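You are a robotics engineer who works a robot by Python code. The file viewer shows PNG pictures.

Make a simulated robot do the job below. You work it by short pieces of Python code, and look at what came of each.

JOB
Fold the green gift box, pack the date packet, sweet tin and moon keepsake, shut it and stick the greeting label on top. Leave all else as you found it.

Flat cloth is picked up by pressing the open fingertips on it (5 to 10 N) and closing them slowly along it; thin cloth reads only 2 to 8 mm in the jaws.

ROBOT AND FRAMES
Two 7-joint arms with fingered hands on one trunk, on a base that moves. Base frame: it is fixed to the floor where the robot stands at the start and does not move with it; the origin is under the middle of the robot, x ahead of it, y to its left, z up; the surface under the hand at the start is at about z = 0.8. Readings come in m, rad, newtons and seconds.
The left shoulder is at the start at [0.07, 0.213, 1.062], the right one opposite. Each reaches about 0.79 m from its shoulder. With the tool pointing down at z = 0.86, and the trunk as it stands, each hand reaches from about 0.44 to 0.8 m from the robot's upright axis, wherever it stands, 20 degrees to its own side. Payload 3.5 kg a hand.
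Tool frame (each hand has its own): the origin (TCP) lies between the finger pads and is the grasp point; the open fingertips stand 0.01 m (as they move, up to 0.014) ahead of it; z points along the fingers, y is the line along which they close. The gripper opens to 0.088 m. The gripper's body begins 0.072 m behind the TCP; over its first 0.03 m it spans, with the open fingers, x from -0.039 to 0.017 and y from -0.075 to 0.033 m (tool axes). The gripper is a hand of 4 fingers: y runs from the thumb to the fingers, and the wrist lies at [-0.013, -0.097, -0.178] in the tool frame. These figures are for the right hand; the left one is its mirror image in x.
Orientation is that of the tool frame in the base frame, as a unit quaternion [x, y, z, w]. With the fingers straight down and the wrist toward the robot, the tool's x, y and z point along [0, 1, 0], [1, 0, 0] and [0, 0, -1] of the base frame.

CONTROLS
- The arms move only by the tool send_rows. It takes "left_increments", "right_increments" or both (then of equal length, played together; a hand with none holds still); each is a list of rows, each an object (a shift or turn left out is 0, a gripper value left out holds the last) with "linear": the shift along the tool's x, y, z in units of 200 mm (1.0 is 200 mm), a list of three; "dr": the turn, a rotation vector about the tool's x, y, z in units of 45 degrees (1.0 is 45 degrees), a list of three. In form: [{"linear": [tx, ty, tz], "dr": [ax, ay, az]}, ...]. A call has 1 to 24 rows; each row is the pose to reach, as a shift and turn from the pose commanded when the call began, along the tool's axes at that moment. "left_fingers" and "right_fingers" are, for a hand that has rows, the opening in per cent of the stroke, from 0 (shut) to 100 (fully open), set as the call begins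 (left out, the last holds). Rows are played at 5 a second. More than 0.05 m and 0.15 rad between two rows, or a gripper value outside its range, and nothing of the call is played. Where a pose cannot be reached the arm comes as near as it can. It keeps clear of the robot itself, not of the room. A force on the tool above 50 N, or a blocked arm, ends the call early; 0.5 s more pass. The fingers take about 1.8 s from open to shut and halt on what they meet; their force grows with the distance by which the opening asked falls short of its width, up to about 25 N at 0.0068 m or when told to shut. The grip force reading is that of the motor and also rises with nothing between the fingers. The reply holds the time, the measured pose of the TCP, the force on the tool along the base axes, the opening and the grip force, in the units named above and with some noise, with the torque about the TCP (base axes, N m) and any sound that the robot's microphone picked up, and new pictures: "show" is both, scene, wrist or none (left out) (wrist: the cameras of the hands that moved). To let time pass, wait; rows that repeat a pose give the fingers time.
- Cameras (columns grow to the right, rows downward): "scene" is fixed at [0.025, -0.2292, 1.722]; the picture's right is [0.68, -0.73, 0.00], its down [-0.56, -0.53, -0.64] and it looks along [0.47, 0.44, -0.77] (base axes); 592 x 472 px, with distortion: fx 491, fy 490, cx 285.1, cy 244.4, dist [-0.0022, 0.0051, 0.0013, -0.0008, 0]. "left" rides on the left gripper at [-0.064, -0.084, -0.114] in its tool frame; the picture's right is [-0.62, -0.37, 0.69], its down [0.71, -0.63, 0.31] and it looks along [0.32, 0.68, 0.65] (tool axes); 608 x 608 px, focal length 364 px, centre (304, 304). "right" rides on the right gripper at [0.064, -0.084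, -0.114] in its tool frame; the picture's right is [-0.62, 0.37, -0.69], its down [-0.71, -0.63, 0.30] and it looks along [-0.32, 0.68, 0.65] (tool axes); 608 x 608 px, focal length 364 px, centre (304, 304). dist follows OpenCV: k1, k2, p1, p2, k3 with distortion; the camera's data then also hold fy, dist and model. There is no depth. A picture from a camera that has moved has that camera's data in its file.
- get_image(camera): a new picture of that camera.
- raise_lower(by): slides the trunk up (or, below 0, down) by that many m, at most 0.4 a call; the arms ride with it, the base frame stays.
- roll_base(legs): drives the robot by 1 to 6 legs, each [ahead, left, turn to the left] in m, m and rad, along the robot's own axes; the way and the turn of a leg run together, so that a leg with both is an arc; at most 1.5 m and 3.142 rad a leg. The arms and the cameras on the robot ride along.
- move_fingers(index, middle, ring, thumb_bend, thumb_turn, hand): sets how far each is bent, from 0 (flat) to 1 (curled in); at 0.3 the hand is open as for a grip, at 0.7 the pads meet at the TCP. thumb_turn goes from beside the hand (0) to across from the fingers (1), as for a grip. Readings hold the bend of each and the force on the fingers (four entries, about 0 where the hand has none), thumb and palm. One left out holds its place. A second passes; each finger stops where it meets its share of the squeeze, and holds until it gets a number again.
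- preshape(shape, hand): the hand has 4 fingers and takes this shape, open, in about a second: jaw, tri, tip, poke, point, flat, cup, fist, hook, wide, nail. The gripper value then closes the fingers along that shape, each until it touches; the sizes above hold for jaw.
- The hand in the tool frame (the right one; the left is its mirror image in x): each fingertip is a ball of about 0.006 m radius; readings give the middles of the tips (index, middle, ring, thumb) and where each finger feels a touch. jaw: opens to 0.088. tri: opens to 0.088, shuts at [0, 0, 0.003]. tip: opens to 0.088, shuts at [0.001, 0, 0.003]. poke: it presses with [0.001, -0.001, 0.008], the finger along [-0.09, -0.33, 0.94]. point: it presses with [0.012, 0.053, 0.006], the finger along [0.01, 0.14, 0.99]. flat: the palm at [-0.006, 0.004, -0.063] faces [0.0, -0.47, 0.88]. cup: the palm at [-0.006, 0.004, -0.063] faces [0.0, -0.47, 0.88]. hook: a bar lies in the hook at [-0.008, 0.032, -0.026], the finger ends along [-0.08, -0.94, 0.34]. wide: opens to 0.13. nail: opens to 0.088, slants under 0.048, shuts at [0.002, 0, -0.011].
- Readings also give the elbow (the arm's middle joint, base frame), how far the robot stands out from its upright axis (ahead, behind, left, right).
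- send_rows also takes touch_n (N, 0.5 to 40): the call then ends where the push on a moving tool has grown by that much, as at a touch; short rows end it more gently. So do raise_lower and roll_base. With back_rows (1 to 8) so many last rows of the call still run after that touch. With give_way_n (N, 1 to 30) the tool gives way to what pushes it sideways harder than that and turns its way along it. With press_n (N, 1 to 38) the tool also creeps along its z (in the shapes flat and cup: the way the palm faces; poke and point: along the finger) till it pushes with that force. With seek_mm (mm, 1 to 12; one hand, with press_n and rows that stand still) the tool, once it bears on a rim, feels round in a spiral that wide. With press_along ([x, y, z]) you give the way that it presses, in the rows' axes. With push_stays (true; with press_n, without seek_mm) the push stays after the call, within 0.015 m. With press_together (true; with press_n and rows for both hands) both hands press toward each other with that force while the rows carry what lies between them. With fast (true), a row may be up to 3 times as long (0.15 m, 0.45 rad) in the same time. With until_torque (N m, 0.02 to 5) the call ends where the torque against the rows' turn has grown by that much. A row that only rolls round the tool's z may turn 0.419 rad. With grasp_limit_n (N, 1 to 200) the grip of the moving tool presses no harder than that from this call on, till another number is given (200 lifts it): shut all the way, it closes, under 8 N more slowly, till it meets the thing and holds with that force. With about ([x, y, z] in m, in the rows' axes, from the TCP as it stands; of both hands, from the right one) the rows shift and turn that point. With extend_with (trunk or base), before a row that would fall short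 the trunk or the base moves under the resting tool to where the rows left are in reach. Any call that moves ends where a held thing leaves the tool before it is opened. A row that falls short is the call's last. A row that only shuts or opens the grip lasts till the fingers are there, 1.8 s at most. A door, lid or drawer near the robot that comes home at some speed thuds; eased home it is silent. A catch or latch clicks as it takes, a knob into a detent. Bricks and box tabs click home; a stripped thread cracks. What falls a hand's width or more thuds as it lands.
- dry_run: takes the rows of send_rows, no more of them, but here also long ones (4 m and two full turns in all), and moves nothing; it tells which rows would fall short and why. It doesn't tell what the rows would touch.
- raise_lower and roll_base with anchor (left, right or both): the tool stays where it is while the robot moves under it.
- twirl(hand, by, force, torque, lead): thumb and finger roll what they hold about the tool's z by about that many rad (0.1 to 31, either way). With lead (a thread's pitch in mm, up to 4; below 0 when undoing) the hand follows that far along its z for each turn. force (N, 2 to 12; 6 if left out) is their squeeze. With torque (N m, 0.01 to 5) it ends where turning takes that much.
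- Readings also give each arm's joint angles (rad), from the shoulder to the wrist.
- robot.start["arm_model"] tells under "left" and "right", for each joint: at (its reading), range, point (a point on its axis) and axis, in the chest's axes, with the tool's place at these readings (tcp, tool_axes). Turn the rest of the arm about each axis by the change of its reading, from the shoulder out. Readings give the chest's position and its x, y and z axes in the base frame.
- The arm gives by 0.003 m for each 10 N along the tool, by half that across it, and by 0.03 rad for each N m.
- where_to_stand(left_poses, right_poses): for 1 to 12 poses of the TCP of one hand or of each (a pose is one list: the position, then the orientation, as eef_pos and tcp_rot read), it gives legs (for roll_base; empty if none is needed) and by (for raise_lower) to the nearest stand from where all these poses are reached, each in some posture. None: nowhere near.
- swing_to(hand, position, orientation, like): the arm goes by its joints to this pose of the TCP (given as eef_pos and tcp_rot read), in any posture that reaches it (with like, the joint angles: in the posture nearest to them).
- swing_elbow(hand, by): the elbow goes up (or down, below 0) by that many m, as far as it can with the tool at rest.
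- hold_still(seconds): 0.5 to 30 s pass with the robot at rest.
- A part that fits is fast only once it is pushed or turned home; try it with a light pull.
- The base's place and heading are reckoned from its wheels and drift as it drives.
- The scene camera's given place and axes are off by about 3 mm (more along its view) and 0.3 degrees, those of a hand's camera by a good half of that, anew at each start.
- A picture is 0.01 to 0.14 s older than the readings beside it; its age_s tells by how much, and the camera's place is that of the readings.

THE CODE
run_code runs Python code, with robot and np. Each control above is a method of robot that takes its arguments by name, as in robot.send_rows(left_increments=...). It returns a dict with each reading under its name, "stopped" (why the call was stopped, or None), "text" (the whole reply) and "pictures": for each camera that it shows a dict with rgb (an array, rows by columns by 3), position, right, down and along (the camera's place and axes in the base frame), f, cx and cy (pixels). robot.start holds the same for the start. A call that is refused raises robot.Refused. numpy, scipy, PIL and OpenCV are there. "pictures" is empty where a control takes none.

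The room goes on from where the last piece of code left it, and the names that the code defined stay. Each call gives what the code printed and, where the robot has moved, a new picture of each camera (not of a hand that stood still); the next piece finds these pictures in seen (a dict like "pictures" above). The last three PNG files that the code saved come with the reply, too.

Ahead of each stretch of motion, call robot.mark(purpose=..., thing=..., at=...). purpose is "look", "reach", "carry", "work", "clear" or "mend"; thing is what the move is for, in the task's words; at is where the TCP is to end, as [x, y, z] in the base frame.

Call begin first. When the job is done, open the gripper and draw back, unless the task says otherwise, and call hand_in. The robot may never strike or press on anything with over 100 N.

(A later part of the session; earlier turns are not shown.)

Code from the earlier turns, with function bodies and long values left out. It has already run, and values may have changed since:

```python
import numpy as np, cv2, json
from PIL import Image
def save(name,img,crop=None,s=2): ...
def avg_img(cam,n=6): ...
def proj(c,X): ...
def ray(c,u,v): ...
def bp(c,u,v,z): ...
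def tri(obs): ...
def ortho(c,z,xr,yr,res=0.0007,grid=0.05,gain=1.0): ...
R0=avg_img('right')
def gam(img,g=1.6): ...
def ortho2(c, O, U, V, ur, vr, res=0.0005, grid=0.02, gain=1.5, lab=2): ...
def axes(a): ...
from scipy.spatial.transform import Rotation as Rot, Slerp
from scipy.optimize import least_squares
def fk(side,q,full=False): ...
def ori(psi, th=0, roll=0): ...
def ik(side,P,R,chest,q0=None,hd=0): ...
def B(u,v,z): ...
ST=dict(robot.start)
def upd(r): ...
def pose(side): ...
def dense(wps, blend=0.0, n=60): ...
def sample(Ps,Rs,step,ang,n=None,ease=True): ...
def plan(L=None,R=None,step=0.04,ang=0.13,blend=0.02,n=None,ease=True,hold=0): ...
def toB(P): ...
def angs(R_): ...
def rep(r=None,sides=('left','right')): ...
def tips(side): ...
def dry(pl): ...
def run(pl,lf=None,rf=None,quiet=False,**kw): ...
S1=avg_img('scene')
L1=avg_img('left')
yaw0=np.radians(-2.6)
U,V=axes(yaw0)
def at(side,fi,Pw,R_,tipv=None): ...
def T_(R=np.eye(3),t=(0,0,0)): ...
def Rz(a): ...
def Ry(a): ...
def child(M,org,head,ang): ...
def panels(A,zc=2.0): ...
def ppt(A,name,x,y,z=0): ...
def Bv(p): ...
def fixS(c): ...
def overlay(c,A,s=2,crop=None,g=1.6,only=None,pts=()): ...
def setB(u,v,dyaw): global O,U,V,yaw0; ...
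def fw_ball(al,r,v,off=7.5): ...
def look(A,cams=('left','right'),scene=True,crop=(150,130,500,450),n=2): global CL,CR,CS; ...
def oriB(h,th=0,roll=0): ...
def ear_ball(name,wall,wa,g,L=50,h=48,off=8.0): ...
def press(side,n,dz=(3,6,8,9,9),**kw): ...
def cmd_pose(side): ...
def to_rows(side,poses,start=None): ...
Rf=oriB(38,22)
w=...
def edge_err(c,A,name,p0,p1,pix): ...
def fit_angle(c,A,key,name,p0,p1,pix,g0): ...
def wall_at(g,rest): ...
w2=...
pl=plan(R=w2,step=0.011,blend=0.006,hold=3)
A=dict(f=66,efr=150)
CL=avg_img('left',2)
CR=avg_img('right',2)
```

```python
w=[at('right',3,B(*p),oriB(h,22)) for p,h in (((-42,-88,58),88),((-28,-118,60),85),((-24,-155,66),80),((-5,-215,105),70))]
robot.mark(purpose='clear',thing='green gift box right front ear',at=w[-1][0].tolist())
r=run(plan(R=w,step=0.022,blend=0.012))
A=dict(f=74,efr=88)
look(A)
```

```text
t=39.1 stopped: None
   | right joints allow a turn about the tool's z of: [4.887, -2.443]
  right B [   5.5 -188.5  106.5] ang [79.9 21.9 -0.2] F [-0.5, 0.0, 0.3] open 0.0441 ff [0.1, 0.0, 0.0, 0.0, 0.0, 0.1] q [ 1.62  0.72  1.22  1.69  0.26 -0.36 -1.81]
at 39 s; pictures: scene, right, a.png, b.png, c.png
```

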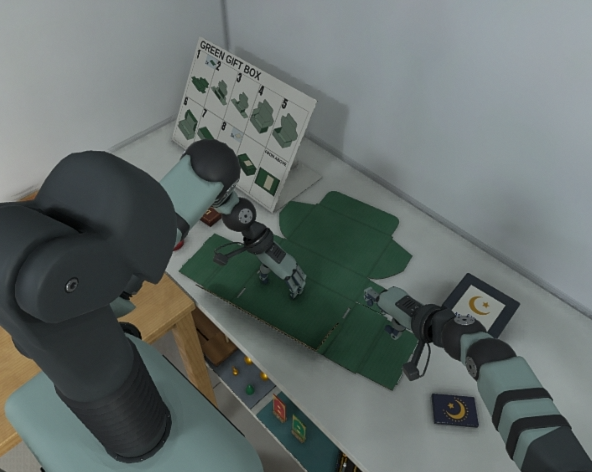

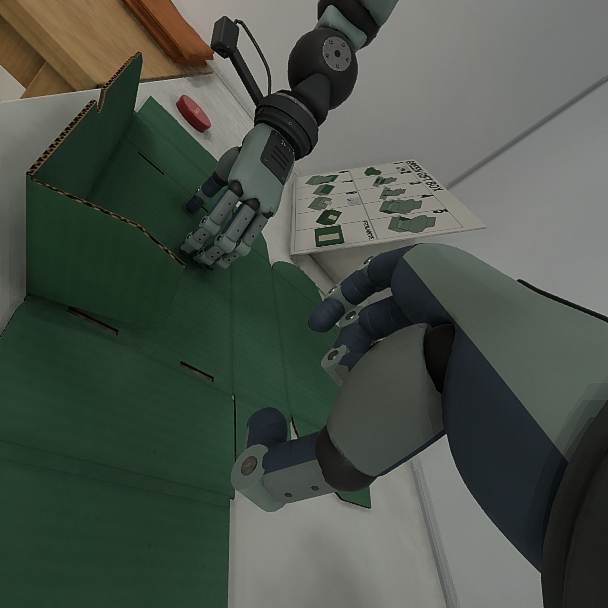

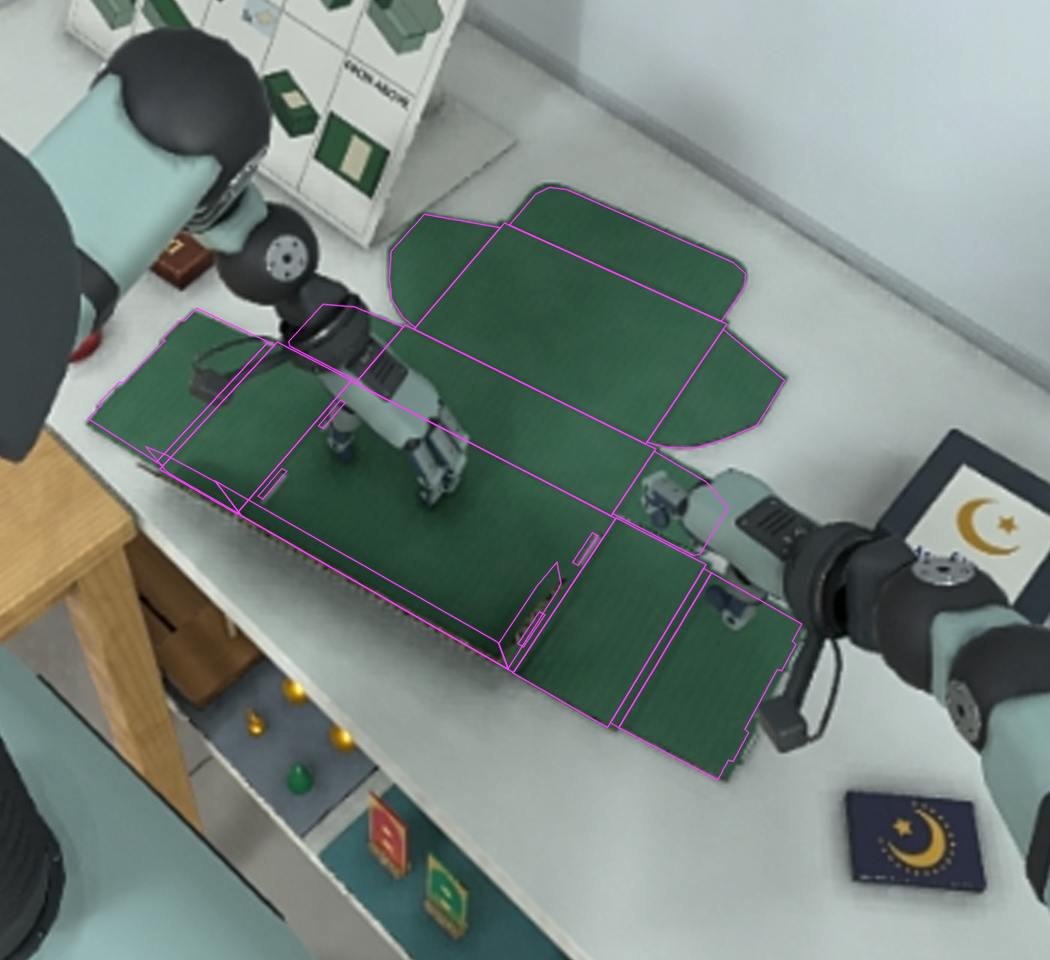

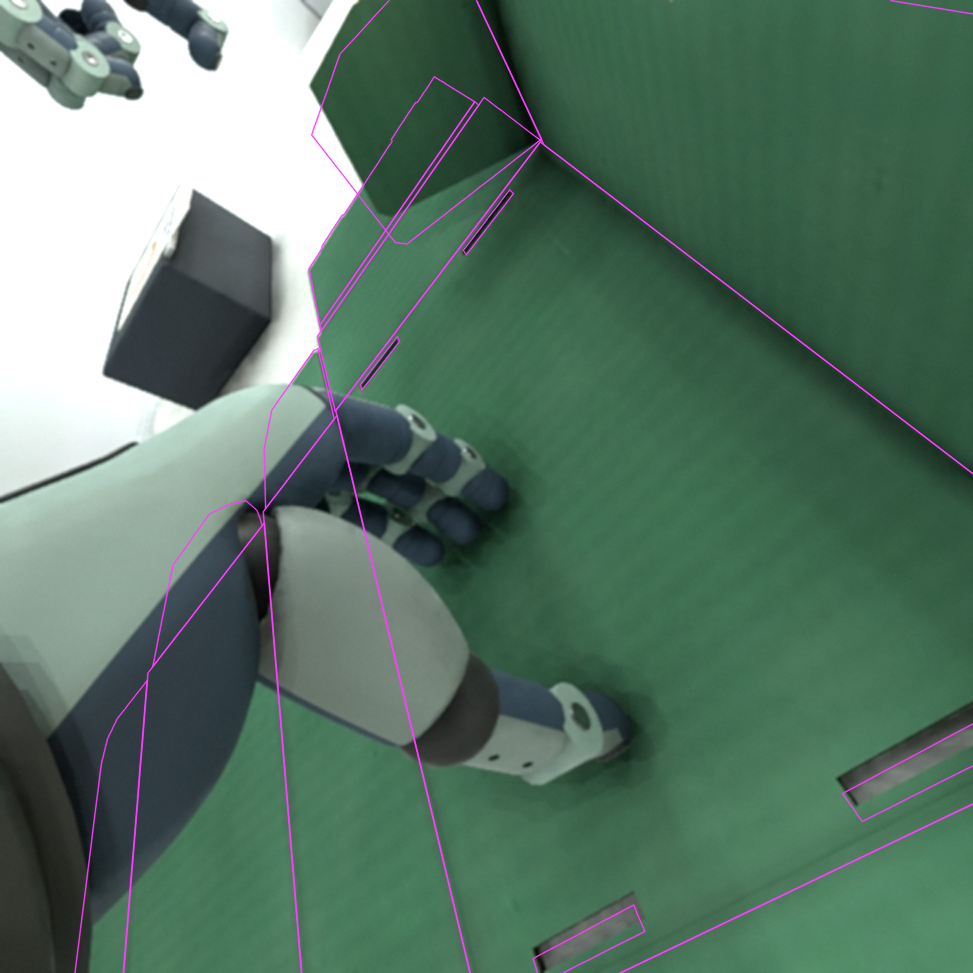

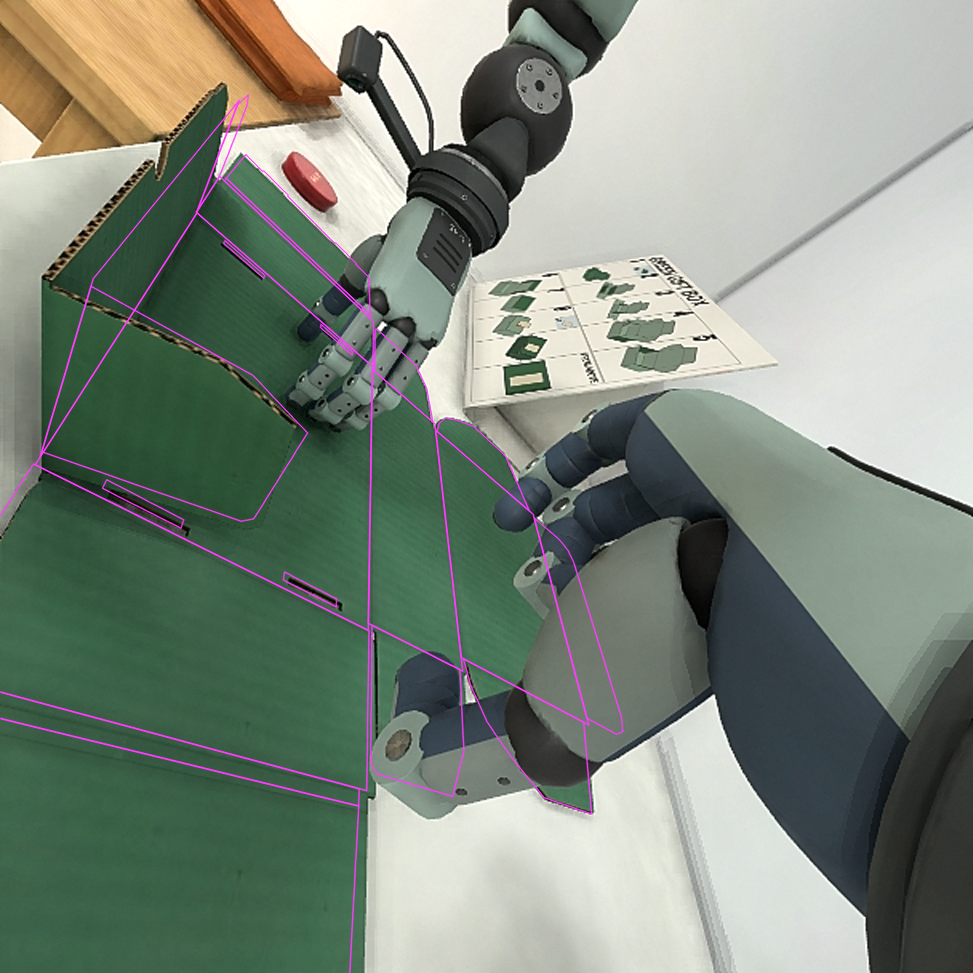

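```python
fa=fit_angle(CR,{},'f','f',(72.5,-100),(72.5,100),np.array([(55,270),(148,167),(190,122)])/1.6,70); print(fa)
print(fit_angle(CL,dict(f=fa[0]),'efr','efr',(69.5,-6),(69.5,-54),np.array([(312,88),(345,152),(375,208)])/1.6,80))
print(fit_angle(CR,dict(f=fa[0]),'efr','efr',(0,-70),(46,-66),np.array([(130,320),(230,368)])/1.6,80))
save('a.png',gam(S1['rgb'],1.5),(420,260,540,370),8)
save('b.png',gam(L1['rgb'],1.5),(40,110,180,290),6)
save('c.png',gam(R0['rgb'],1.8),(195,285,355,445),6)
```

```text
(np.float64(67.7), array([-0.9,  0.6,  0.9]))
(np.float64(80.0), array([ 2.2, -0.2, -2.1]))
(np.float64(78.6), array([ 2.3, -0.9]))
at 39 s; pictures: a.png, b.png, c.png
```

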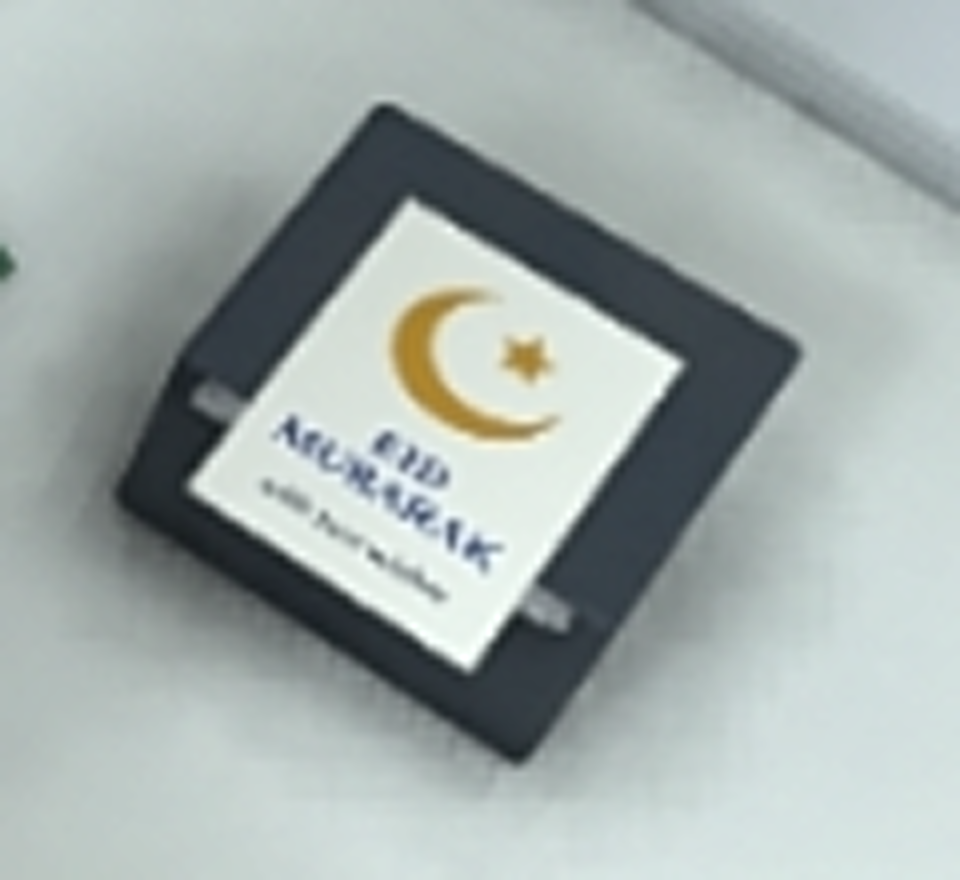

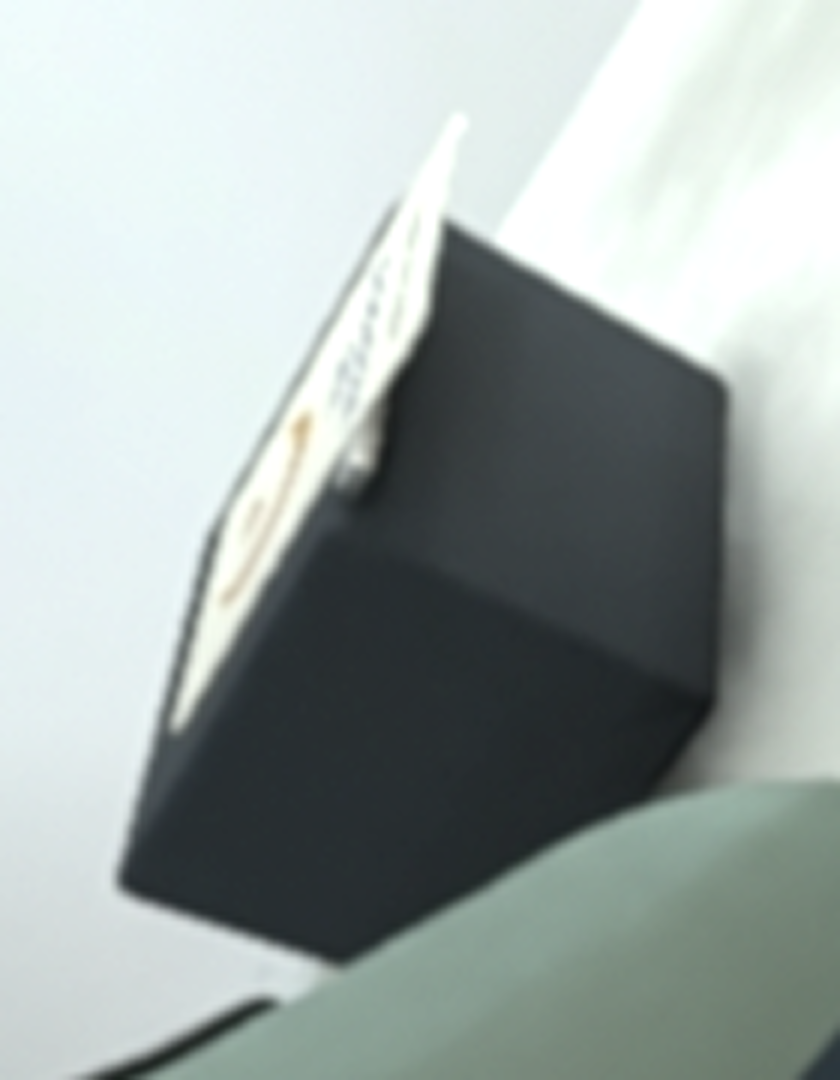

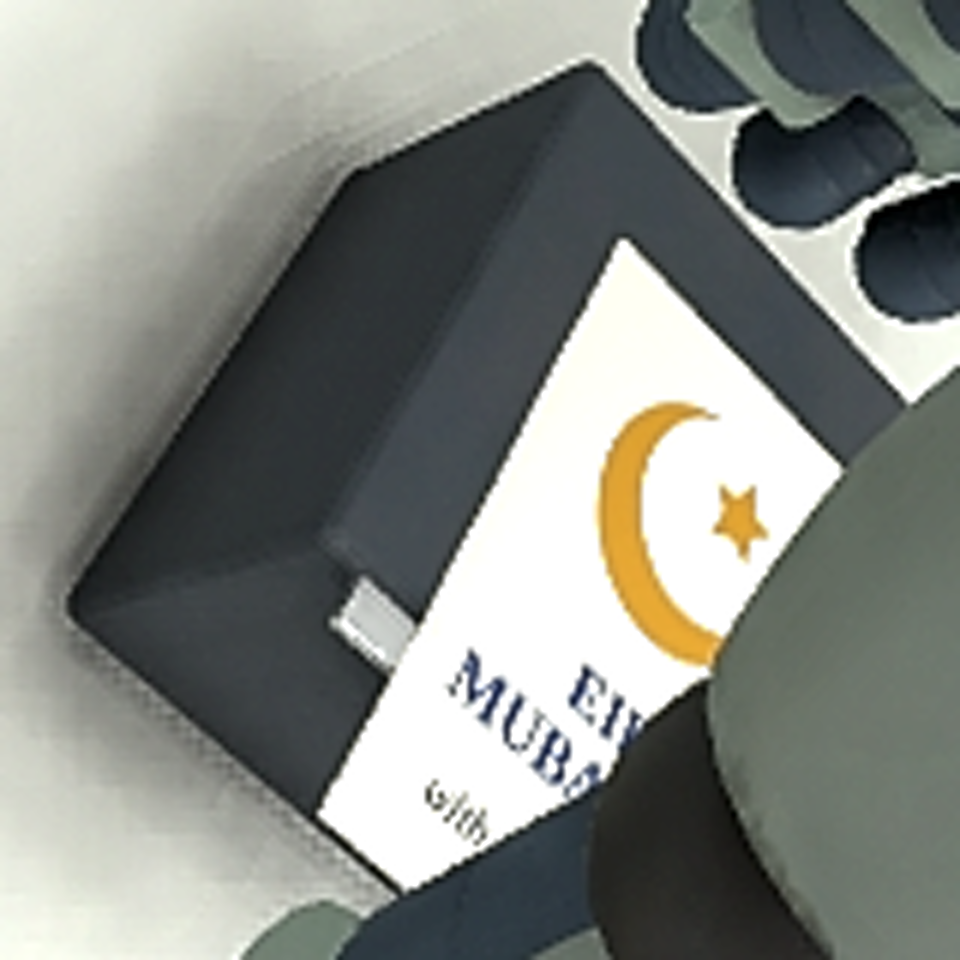

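```python
Sf=fixS(S1)
def px(x,y,x0,y0,s): return (x+0.5)/s-0.5+x0,(y+0.5)/s-0.5+y0
s_=lambda x,y:(Sf,*px(x,y,420,260,8)); l_=lambda x,y:(L1,*px(x,y,40,110,6)); r_=lambda x,y:(R0,*px(x,y,195,285,6))
LAB={}
for n,o in dict(lab_far_left=[s_(411,197),l_(176,732),r_(624,238)],lab_near_left=[s_(187,486),l_(427,325),r_(318,818)],lab_near_right=[s_(470,673),l_(461,114)],
    top_far_left=[s_(381,100),l_(117,885),r_(594,58)],bot_near_left=[s_(115,497),l_(716,700),r_(66,608)],bot_near_right=[s_(522,767),l_(727,378)],top_far_right=[s_(805,350),l_(205,545)]).items():
    X,e=tri(o); LAB[n]=X; print(n,X,np.round(toB(X)),e)
print('far right',bp(Sf,*px(685,362,420,260,8),LAB['lab_far_left'][2]))
```

```text
lab_far_left [ 0.7179 -0.1176  0.8746] [ 201. -317.   75.] [array([-0.5,  0.4]), array([-1. ,  1.4]), array([1.1, 1.4])]
lab_near_left [ 0.6031 -0.1208  0.8731] [  88. -300.   73.] [array([-0.4,  0.2]), array([-0.5,  1. ]), array([0.8, 1.1])]
lab_near_right [ 0.6049 -0.1985  0.8736] [  76. -377.   74.] [array([-0., -0.]), array([0.1, 0. ])]
top_far_left [ 0.7424 -0.0953  0.8734] [ 229. -299.   73.] [array([-0.5,  0.1]), array([-0.9,  1.3]), array([1. , 1.6])]
bot_near_left [ 0.6357 -0.0987  0.8016] [ 123. -284.    2.] [array([-0.5,  0.3]), array([-0.8,  1.1]), array([0.8, 1.2])]
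bot_near_right [ 0.64   -0.2184  0.8004] [ 107. -402.    0.] [array([-0.1,  0.1]), array([-0.2,  0.1])]
top_far_right [ 0.748  -0.2151  0.8724] [ 214. -418.   72.] [array([-0. , -0.3]), array([ 0.4, -0.2])]
far right [ 0.7212 -0.1947  0.8746]
at 39 s; pictures: none, as the robot has not moved
```

```python
robot.mark(purpose='reach',thing='green gift box back wall',at=B(100,-200,10).tolist())
r=upd(robot.preshape(shape='flat',hand='right')); rep(r,('right',)); print(ST['right_fingertips'],ST['right_bend'])
CR=avg_img('right',3); CL=avg_img('left',3); CS=fixS(avg_img('scene',4))
print(fit_angle(CR,{},'f','f',(72.5,-100),(72.5,100),np.array([(55,270),(148,167),(190,122)])/1.6,70))
Image.fromarray(overlay(CR,dict(f=67.7,efr=80),1.6)).save('a.png')
P_,R_=pose('right')
im=ortho2(CR,P_+R_[:,0]*0.012,-R_[:,2],R_[:,1],(-0.02,0.11),(-0.06,0.13),0.0002,grid=0.01,gain=2.0,lab=1)
Image.fromarray(im).save('b.png')
save('c.png',gam(CS['rgb'],1.4),(320,250,500,400),6)
```

```text
t=40.0 stopped: None
  right B [   5.6 -188.3  106.4] ang [79.9 21.9 -0.2] F [-0.6, -0.3, 0.3] open 0.0804 ff [0.1, 0.0, 0.0, 0.1, 0.0, 0.0] q [ 1.62  0.72  1.22  1.69  0.26 -0.36 -1.81]
[[0.009, 0.0766, -0.0159], [-0.0095, 0.0828, -0.0101], [-0.0273, 0.0763, -0.0137], [0.0423, 0.043, -0.0376]] [0.05, 0.05, 0.06, 0.33, 0.16]
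(np.float64(67.7), array([-1. ,  0.6,  1. ]))
at 40 s; pictures: scene, right, a.png, b.png, c.png
```

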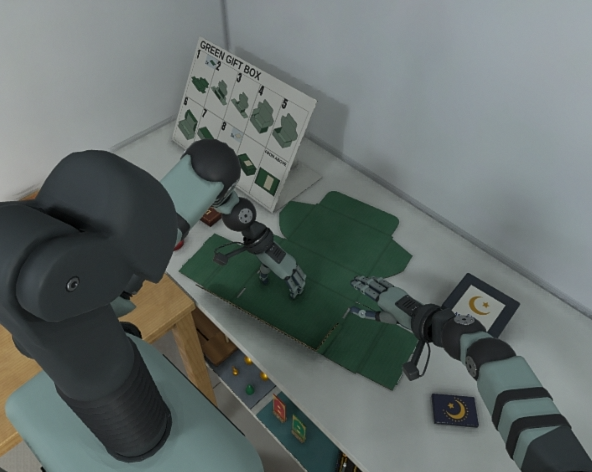

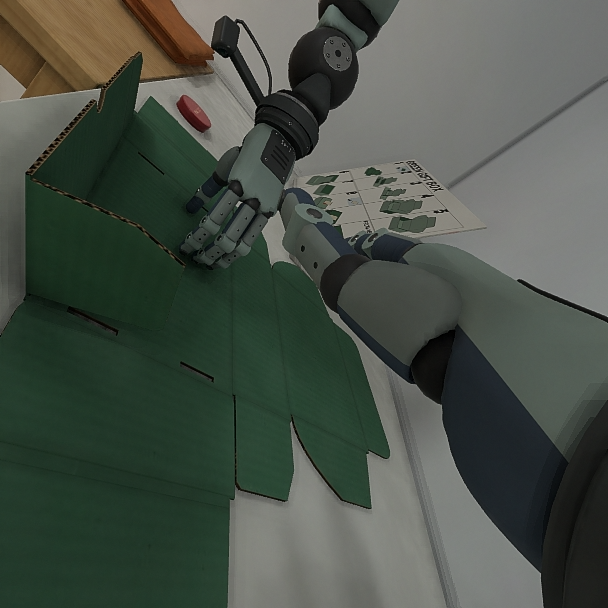

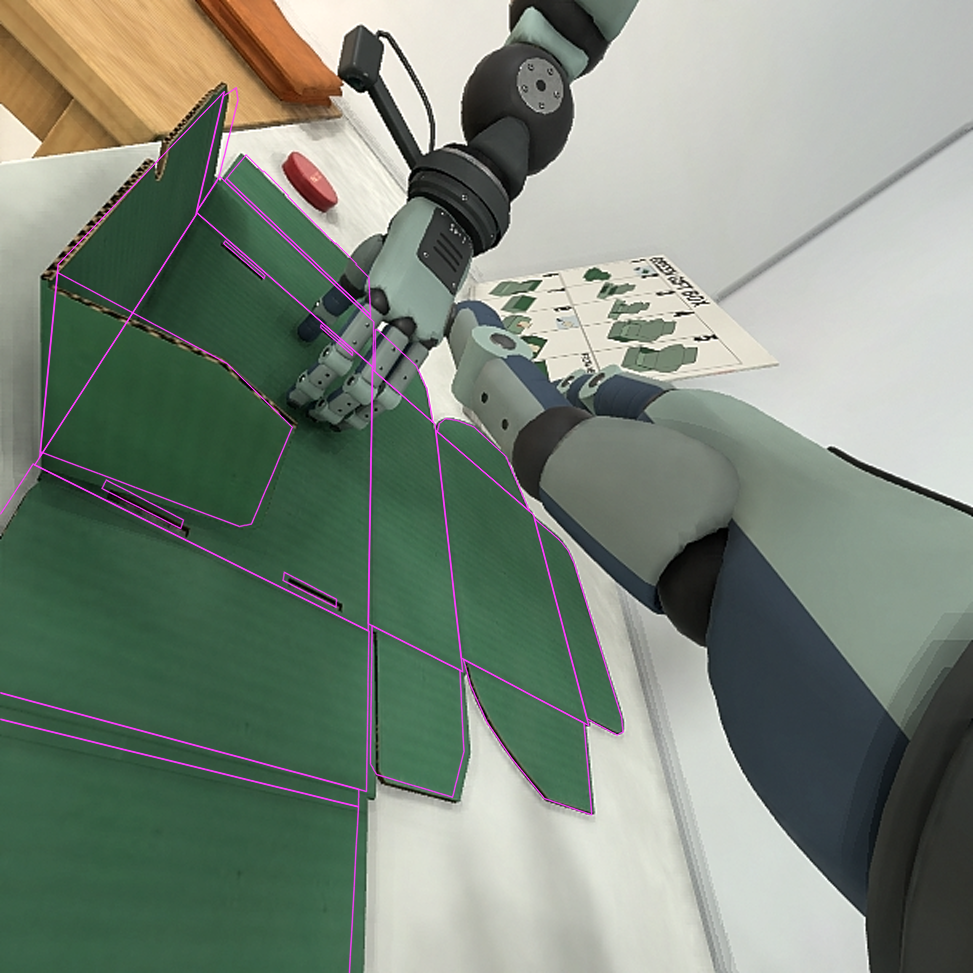

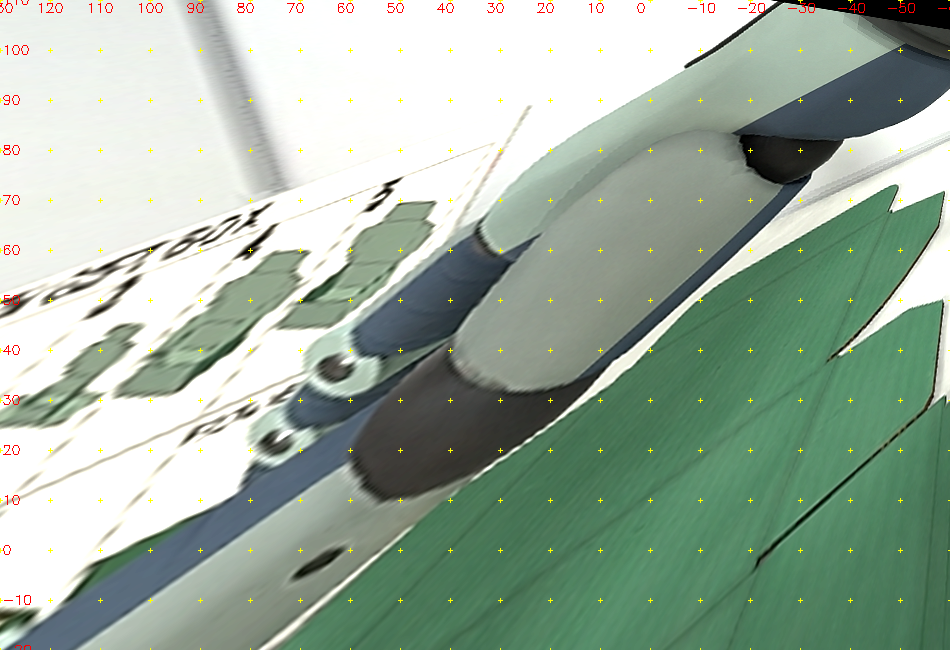

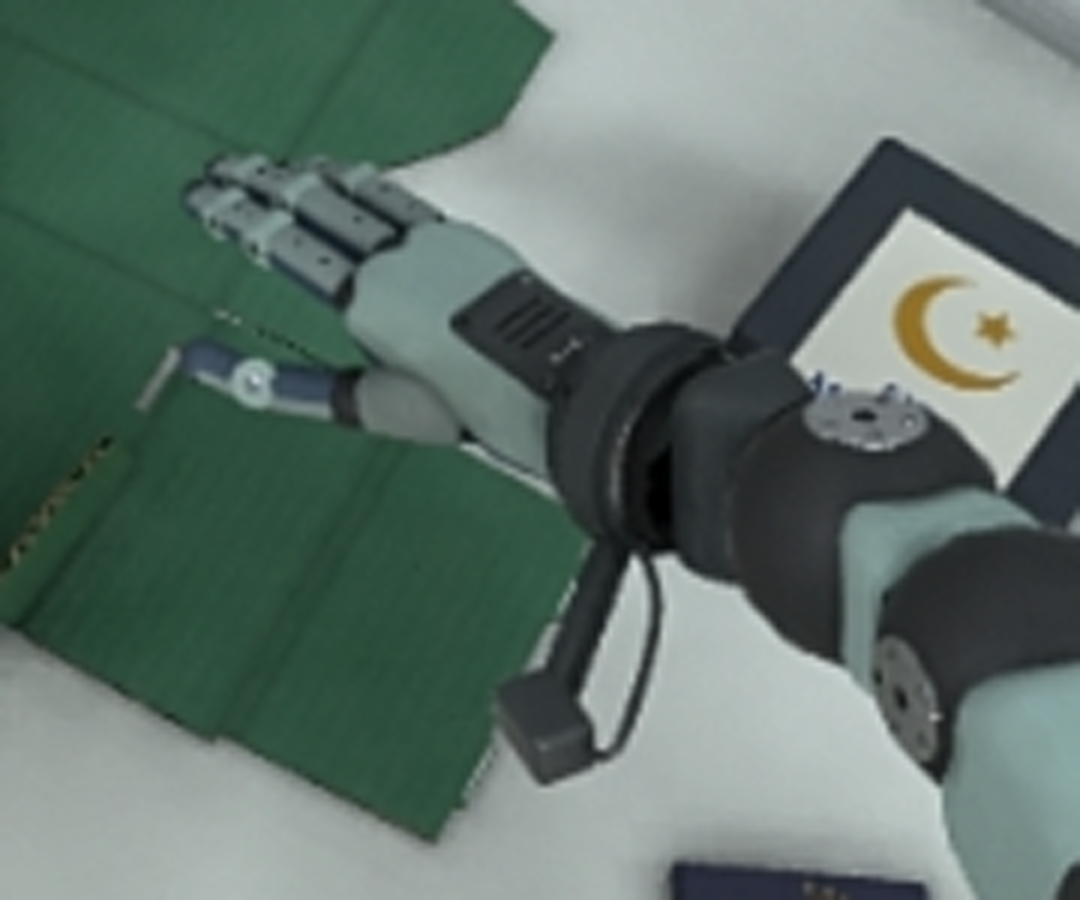

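```python
DT=np.array([0,np.sin(np.radians(40)),np.cos(np.radians(40))]); NT=np.array([0,-DT[2],DT[1]])
def palm(h,p,roll):
    # finger heading h (box axes), pitch down p, roll 0 = palm up, 180 = palm down, 90 = thumb up (right hand)
    h=np.radians(h)+yaw0; p=np.radians(p)
    d=np.array([np.cos(p)*np.cos(h),np.cos(p)*np.sin(h),-np.sin(p)]); n=np.array([np.sin(p)*np.cos(h),np.sin(p)*np.sin(h),np.cos(p)])
    n=Rot.from_rotvec(-d*np.radians(roll)).apply(n)
    return np.c_[np.cross(d,n),d,n]@np.c_[[1,0,0],DT,NT].T
print(palm(90,0,90)[:,0],'thumb side'); print(oriB(-90,2.5,-30)[:,2],'left z')
def bw_ball(be,r,v,off=7.5):
    a=np.radians(be); return B(74.5+r*np.cos(a)+off*np.sin(a),v,2+r*np.sin(a)-off*np.cos(a))
RLh=oriB(-88,2.5,-30)
Lw=[(B(12,42,26),pose('left')[1]),at('left',0,B(-10,8,24),oriB(-87,2,-18)),at('left',0,B(-22,8,15),RLh)]
Rw=[at('right',2,B(60,-150,110),palm(65,28,135)),at('right',2,B(75,-175,85),palm(62,28,90)),at('right',2,B(88,-190,55),palm(60,29,45)),at('right',2,B(95,-197,25),palm(60,29,0))]
sweep=[at('right',2,B(98,-190,7),palm(60,29,0)),at('right',2,B(130,-100,7),palm(60,29,0))]+[at('right',2,bw_ball(b,62,-95),palm(h,p,0)) for b,h,p in ((30,70,25),(60,80,25),(90,85,30),(115,85,35),(138,85,40))]
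print(dry({'left':Lw}).split('\n')[0]); print(dry({'right':Rw+sweep}).split('\n')[0])
q=np.array(ST['right_joint angles']); ch=np.array(ST['chest position'])
for P_,R_ in Rw+sweep:
    q,e,er,pts=ik('right',P_,R_,ch,q); print(np.round(q,2),round(e,3),round(er,2),'j6',np.round(toB(pts[5])),'j5',np.round(toB(pts[4])),'cam',np.round(toB(P_+R_@[0.064,-0.084,-0.114])))
q=np.array(ST['left_joint angles'])
for P_,R_ in Lw:
    q,e,er,pts=ik('left',P_,R_,ch,q); print(np.round(q,2),round(e,3),round(er,2),'j6',np.round(toB(pts[5])),'j5',np.round(toB(pts[4])),'cam',np.round(toB(P_+R_@[-0.064,-0.084,-0.114])))
```

```text
[-0. -0.  1.] thumb side
[ 0.4996  0.0429 -0.8652] left z
every row is in reach
right hand would fall short: row 4, 5, 6, 7, 8, 9 (row 4: joint 5, 7 at its end (1 is at the shoulder); short by 0.009 m and 0.733 rad; another posture of the arm reaches the last pose; with extend_with the robot looks for a place from which the rows are in reach)
[ 1.47  0.75  1.35  1.75  0.32 -0.25 -1.06] 0.0 0.0 j6 [ -57. -331.  213.] j5 [ -95. -378.  253.] cam [ -98. -239.  215.]
[ 1.35  0.75  1.52  1.67  0.39 -0.27 -0.33] 0.0 0.0 j6 [ -44. -341.  209.] j5 [ -85. -387.  248.] cam [ -31. -250.  250.]
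[ 1.24  0.68  1.69  1.49  0.49 -0.3   0.35] 0.0 0.0 j6 [ -16. -353.  196.] j5 [ -60. -395.  235.] cam [  55. -293.  235.]
[ 1.12  0.58  1.87  1.23  0.6  -0.36  0.92] 0.0 0.0 j6 [  11. -373.  164.] j5 [ -34. -409.  207.] cam [ 110. -354.  163.]
[ 1.1   0.54  1.85  1.17  0.57 -0.37  0.9 ] 0.0 0.0 j6 [  14. -366.  146.] j5 [ -31. -402.  190.] cam [ 113. -347.  145.]
[ 1.14  0.27  1.81  0.97  0.53 -0.3   0.92] 0.0 0.0 j6 [  46. -276.  146.] j5 [   3. -316.  188.] cam [ 145. -257.  145.]
[ 1.25  0.16  1.67  0.68  0.53 -0.68  0.87] 0.0 0.0 j6 [  76. -291.  151.] j5 [  29. -318.  200.] cam [ 170. -256.  155.]
[ 1.35  0.11  1.51  0.58  0.55 -0.94  0.88] 0.0 0.0 j6 [  91. -298.  177.] j5 [  42. -315.  227.] cam [ 178. -247.  181.]
[ 1.42  0.19  1.5   0.8   0.65 -0.86  0.87] 0.0 0.0 j6 [  80. -287.  206.] j5 [  36. -310.  259.] cam [ 162. -229.  204.]
[ 1.43  0.29  1.53  1.05  0.7  -0.67  0.92] 0.0 0.0 j6 [  54. -274.  219.] j5 [  16. -305.  273.] cam [ 136. -216.  212.]
[ 1.44  0.32  1.53  1.2   0.73 -0.54  0.96] 0.0 0.0 j6 [  34. -260.  222.] j5 [   0. -294.  276.] cam [ 116. -203.  209.]
[ 1.95  0.01 -0.53  1.63 -1.16 -0.14 -1.21] 0.0 0.0 j6 [ 16. 141. 203.] j5 [  3. 186. 258.] cam [-59. 121. 139.]
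[ 1.99 -0.01 -0.55  1.96 -1.19  0.2  -1.68] 0.0 0.0 j6 [-55. 146. 197.] j5 [-61. 192. 253.] cam [-108.  128.  113.]
[ 1.93  0.05 -0.52  2.09 -1.28  0.41 -2.06] 0.0 0.0 j6 [-100.  147.  176.] j5 [-101.  200.  225.] cam [-134.  130.   83.]
at 40 s; pictures: scene
```

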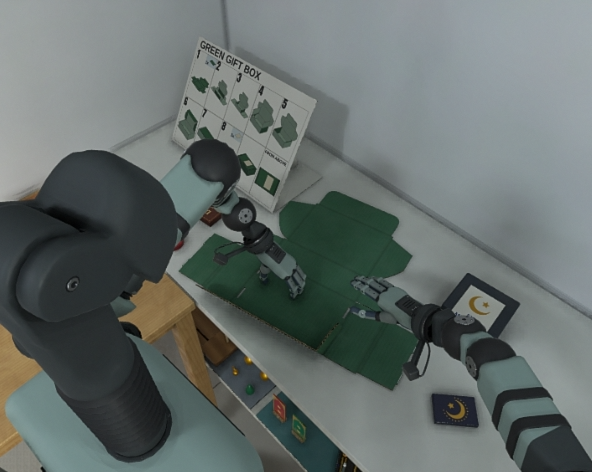

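```python
def _to_rows(side,poses,start):
    P0,R0_=start; rows=[]; prev=np.zeros(3)
    for P_,R_ in poses:
        rv=Rot.from_matrix(R0_.T@R_).as_rotvec(); a=np.linalg.norm(rv)
        if a>1e-6:
            alt=rv/a*(a-2*np.pi)
            if np.linalg.norm(alt-prev)<np.linalg.norm(rv-prev): rv=alt
        prev=rv
        rows.append({'linear':(R0_.T@(np.array(P_)-P0)/0.2).tolist(),'dr':(rv/(np.pi/4)).tolist()})
    return rows
print(dry({'right':Rw+sweep}).split('\n')[0])
print(np.round([r_['dr'] for r_ in to_rows('right',Rw+sweep)],2))
```

```text
every row is in reach
[[-0.04  0.61  0.87]
 [-0.13  1.25  1.67]
 [-0.22  1.9   2.45]
 [-0.31  2.61  3.16]
 [-0.31  2.61  3.16]
 [-0.31  2.61  3.16]
 [ 0.    2.66  3.  ]
 [ 0.31  2.58  2.91]
 [ 0.44  2.41  2.96]
 [ 0.43  2.27  3.06]
 [ 0.42  2.13  3.14]]
at 40 s; pictures: scene
```

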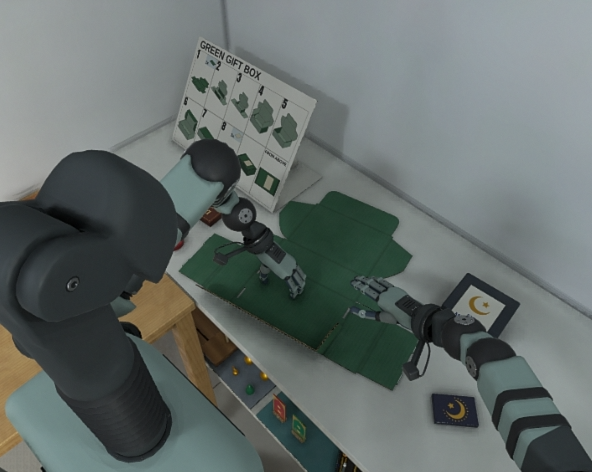

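```python
r=upd(robot.move_fingers(index=0.0,middle=0.05,ring=0.0,hand='right')); print(ST['right_fingertips'],ST['right_bend'])
T=np.array(ST['right_fingertips'])
for ro in (0,5,10):
    R_=palm(60,29,ro); d=(T-T[2])@R_.T; print(ro,np.round(np.c_[d@U,d@V,d[:,2]]*1000,1).tolist())
```

```text
[[0.01, 0.0812, -0.0217], [-0.0089, 0.083, -0.0112], [-0.0267, 0.0815, -0.0204], [0.0338, 0.0468, -0.0389]] [0.0, 0.05, 0.0, 0.32, 0.01]
0 [[31.1, -19.5, 0.0], [20.1, -0.8, 0.3], [0.0, 0.0, 0.0], [40.0, -51.7, 30.5]]
5 [[31.8, -18.1, 2.8], [20.0, 0.1, 1.6], [0.0, 0.0, 0.0], [40.0, -48.8, 35.1]]
10 [[32.3, -16.6, 5.6], [19.9, 1.0, 2.9], [0.0, 0.0, 0.0], [39.5, -45.7, 39.5]]
at 41 s; pictures: scene, right
```

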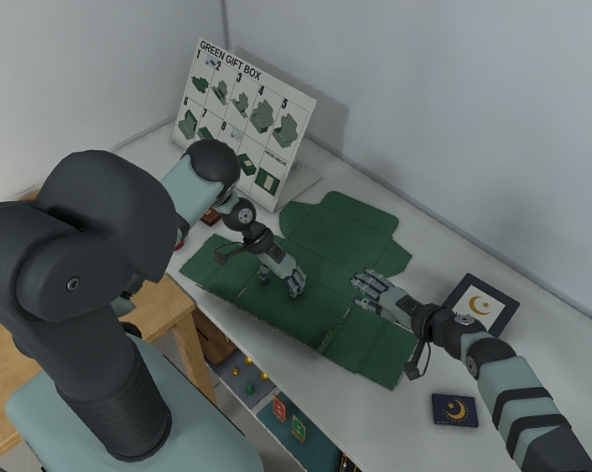

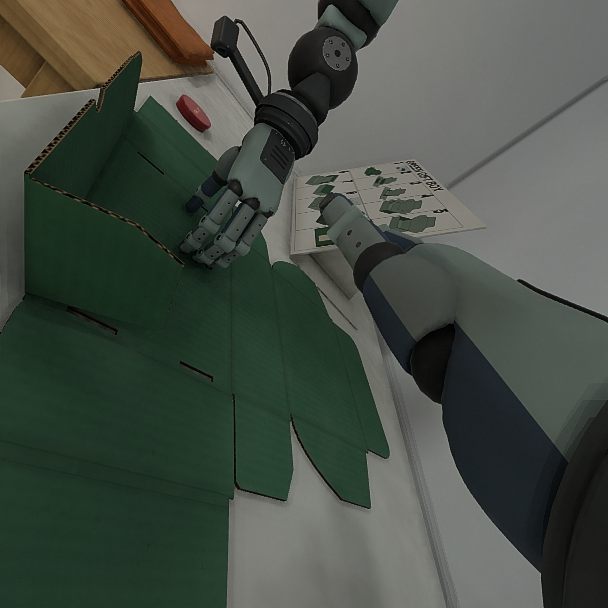

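```python
Rs_=palm(60,36,3); d=(T-T[2])@Rs_.T; print(np.round(np.c_[d@U,d@V,d[:,2]]*1000,1).tolist())
Rw=[at('right',2,B(60,-150,110),palm(65,28,135)),at('right',2,B(75,-175,85),palm(62,30,90)),at('right',2,B(88,-192,50),palm(60,33,45)),at('right',2,B(92,-198,14),Rs_)]
Lw=[(B(12,42,26),pose('left')[1]),at('left',0,B(-10,8,24),oriB(-87,2,-18)),at('left',0,B(-22,8,15),RLh)]
robot.mark(purpose='reach',thing='green gift box back wall',at=Rw[-1][0].tolist())
pl=plan(L=Lw,R=Rw,step=0.03,ang=0.145,blend=0.008); print(len(pl['right']))
r=run(pl)
for s in ('left','right'): print(np.round([toB(t) for t in tips(s)],1))
look(dict(f=67.7,efr=80))
```

```text
[[31.7, -18.5, 1.8], [20.1, -0.3, -0.1], [0.0, 0.0, 0.0], [42.1, -46.3, 35.9]]
23
t=46.8 stopped: None
   | left joints allow a turn about the tool's z of: [1.047, -1.047]
   | right joints allow a turn about the tool's z of: [0.873, -2.269]
  left B [-22.1  46.6  15.2] ang [-78.2   1.3  29. ] F [-0.6, -1.0, -0.1] open 0.0612 ff [0.0, 0.1, 0.1, 0.0, 0.0, 0.0] q [ 1.97  0.08 -0.49  2.13 -1.22  0.39 -2.08]
  right B [ 120.6 -194.8   97.4] ang [-108.2  -85.6    2.5] F [0.4, -0.3, 0.1] open 0.0304 ff [0.0, 0.0, 0.0, 0.0, 0.0, 0.1] q [ 1.22  0.56  1.78  1.28  0.67 -0.26  0.96]
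[[-23.8   9.4  10.6]
 [-11.8  10.2  17.7]
 [ -0.5   9.2  27.2]
 [-22.1  85.2  12.3]]
[[ 124.7 -215.8   15.5]
 [ 113.1 -197.6   13.6]
 [  93.  -197.3   13.7]
 [ 135.3 -243.4   49.7]]
at 47 s; pictures: scene, right, left, a.png, b.png, c.png
```

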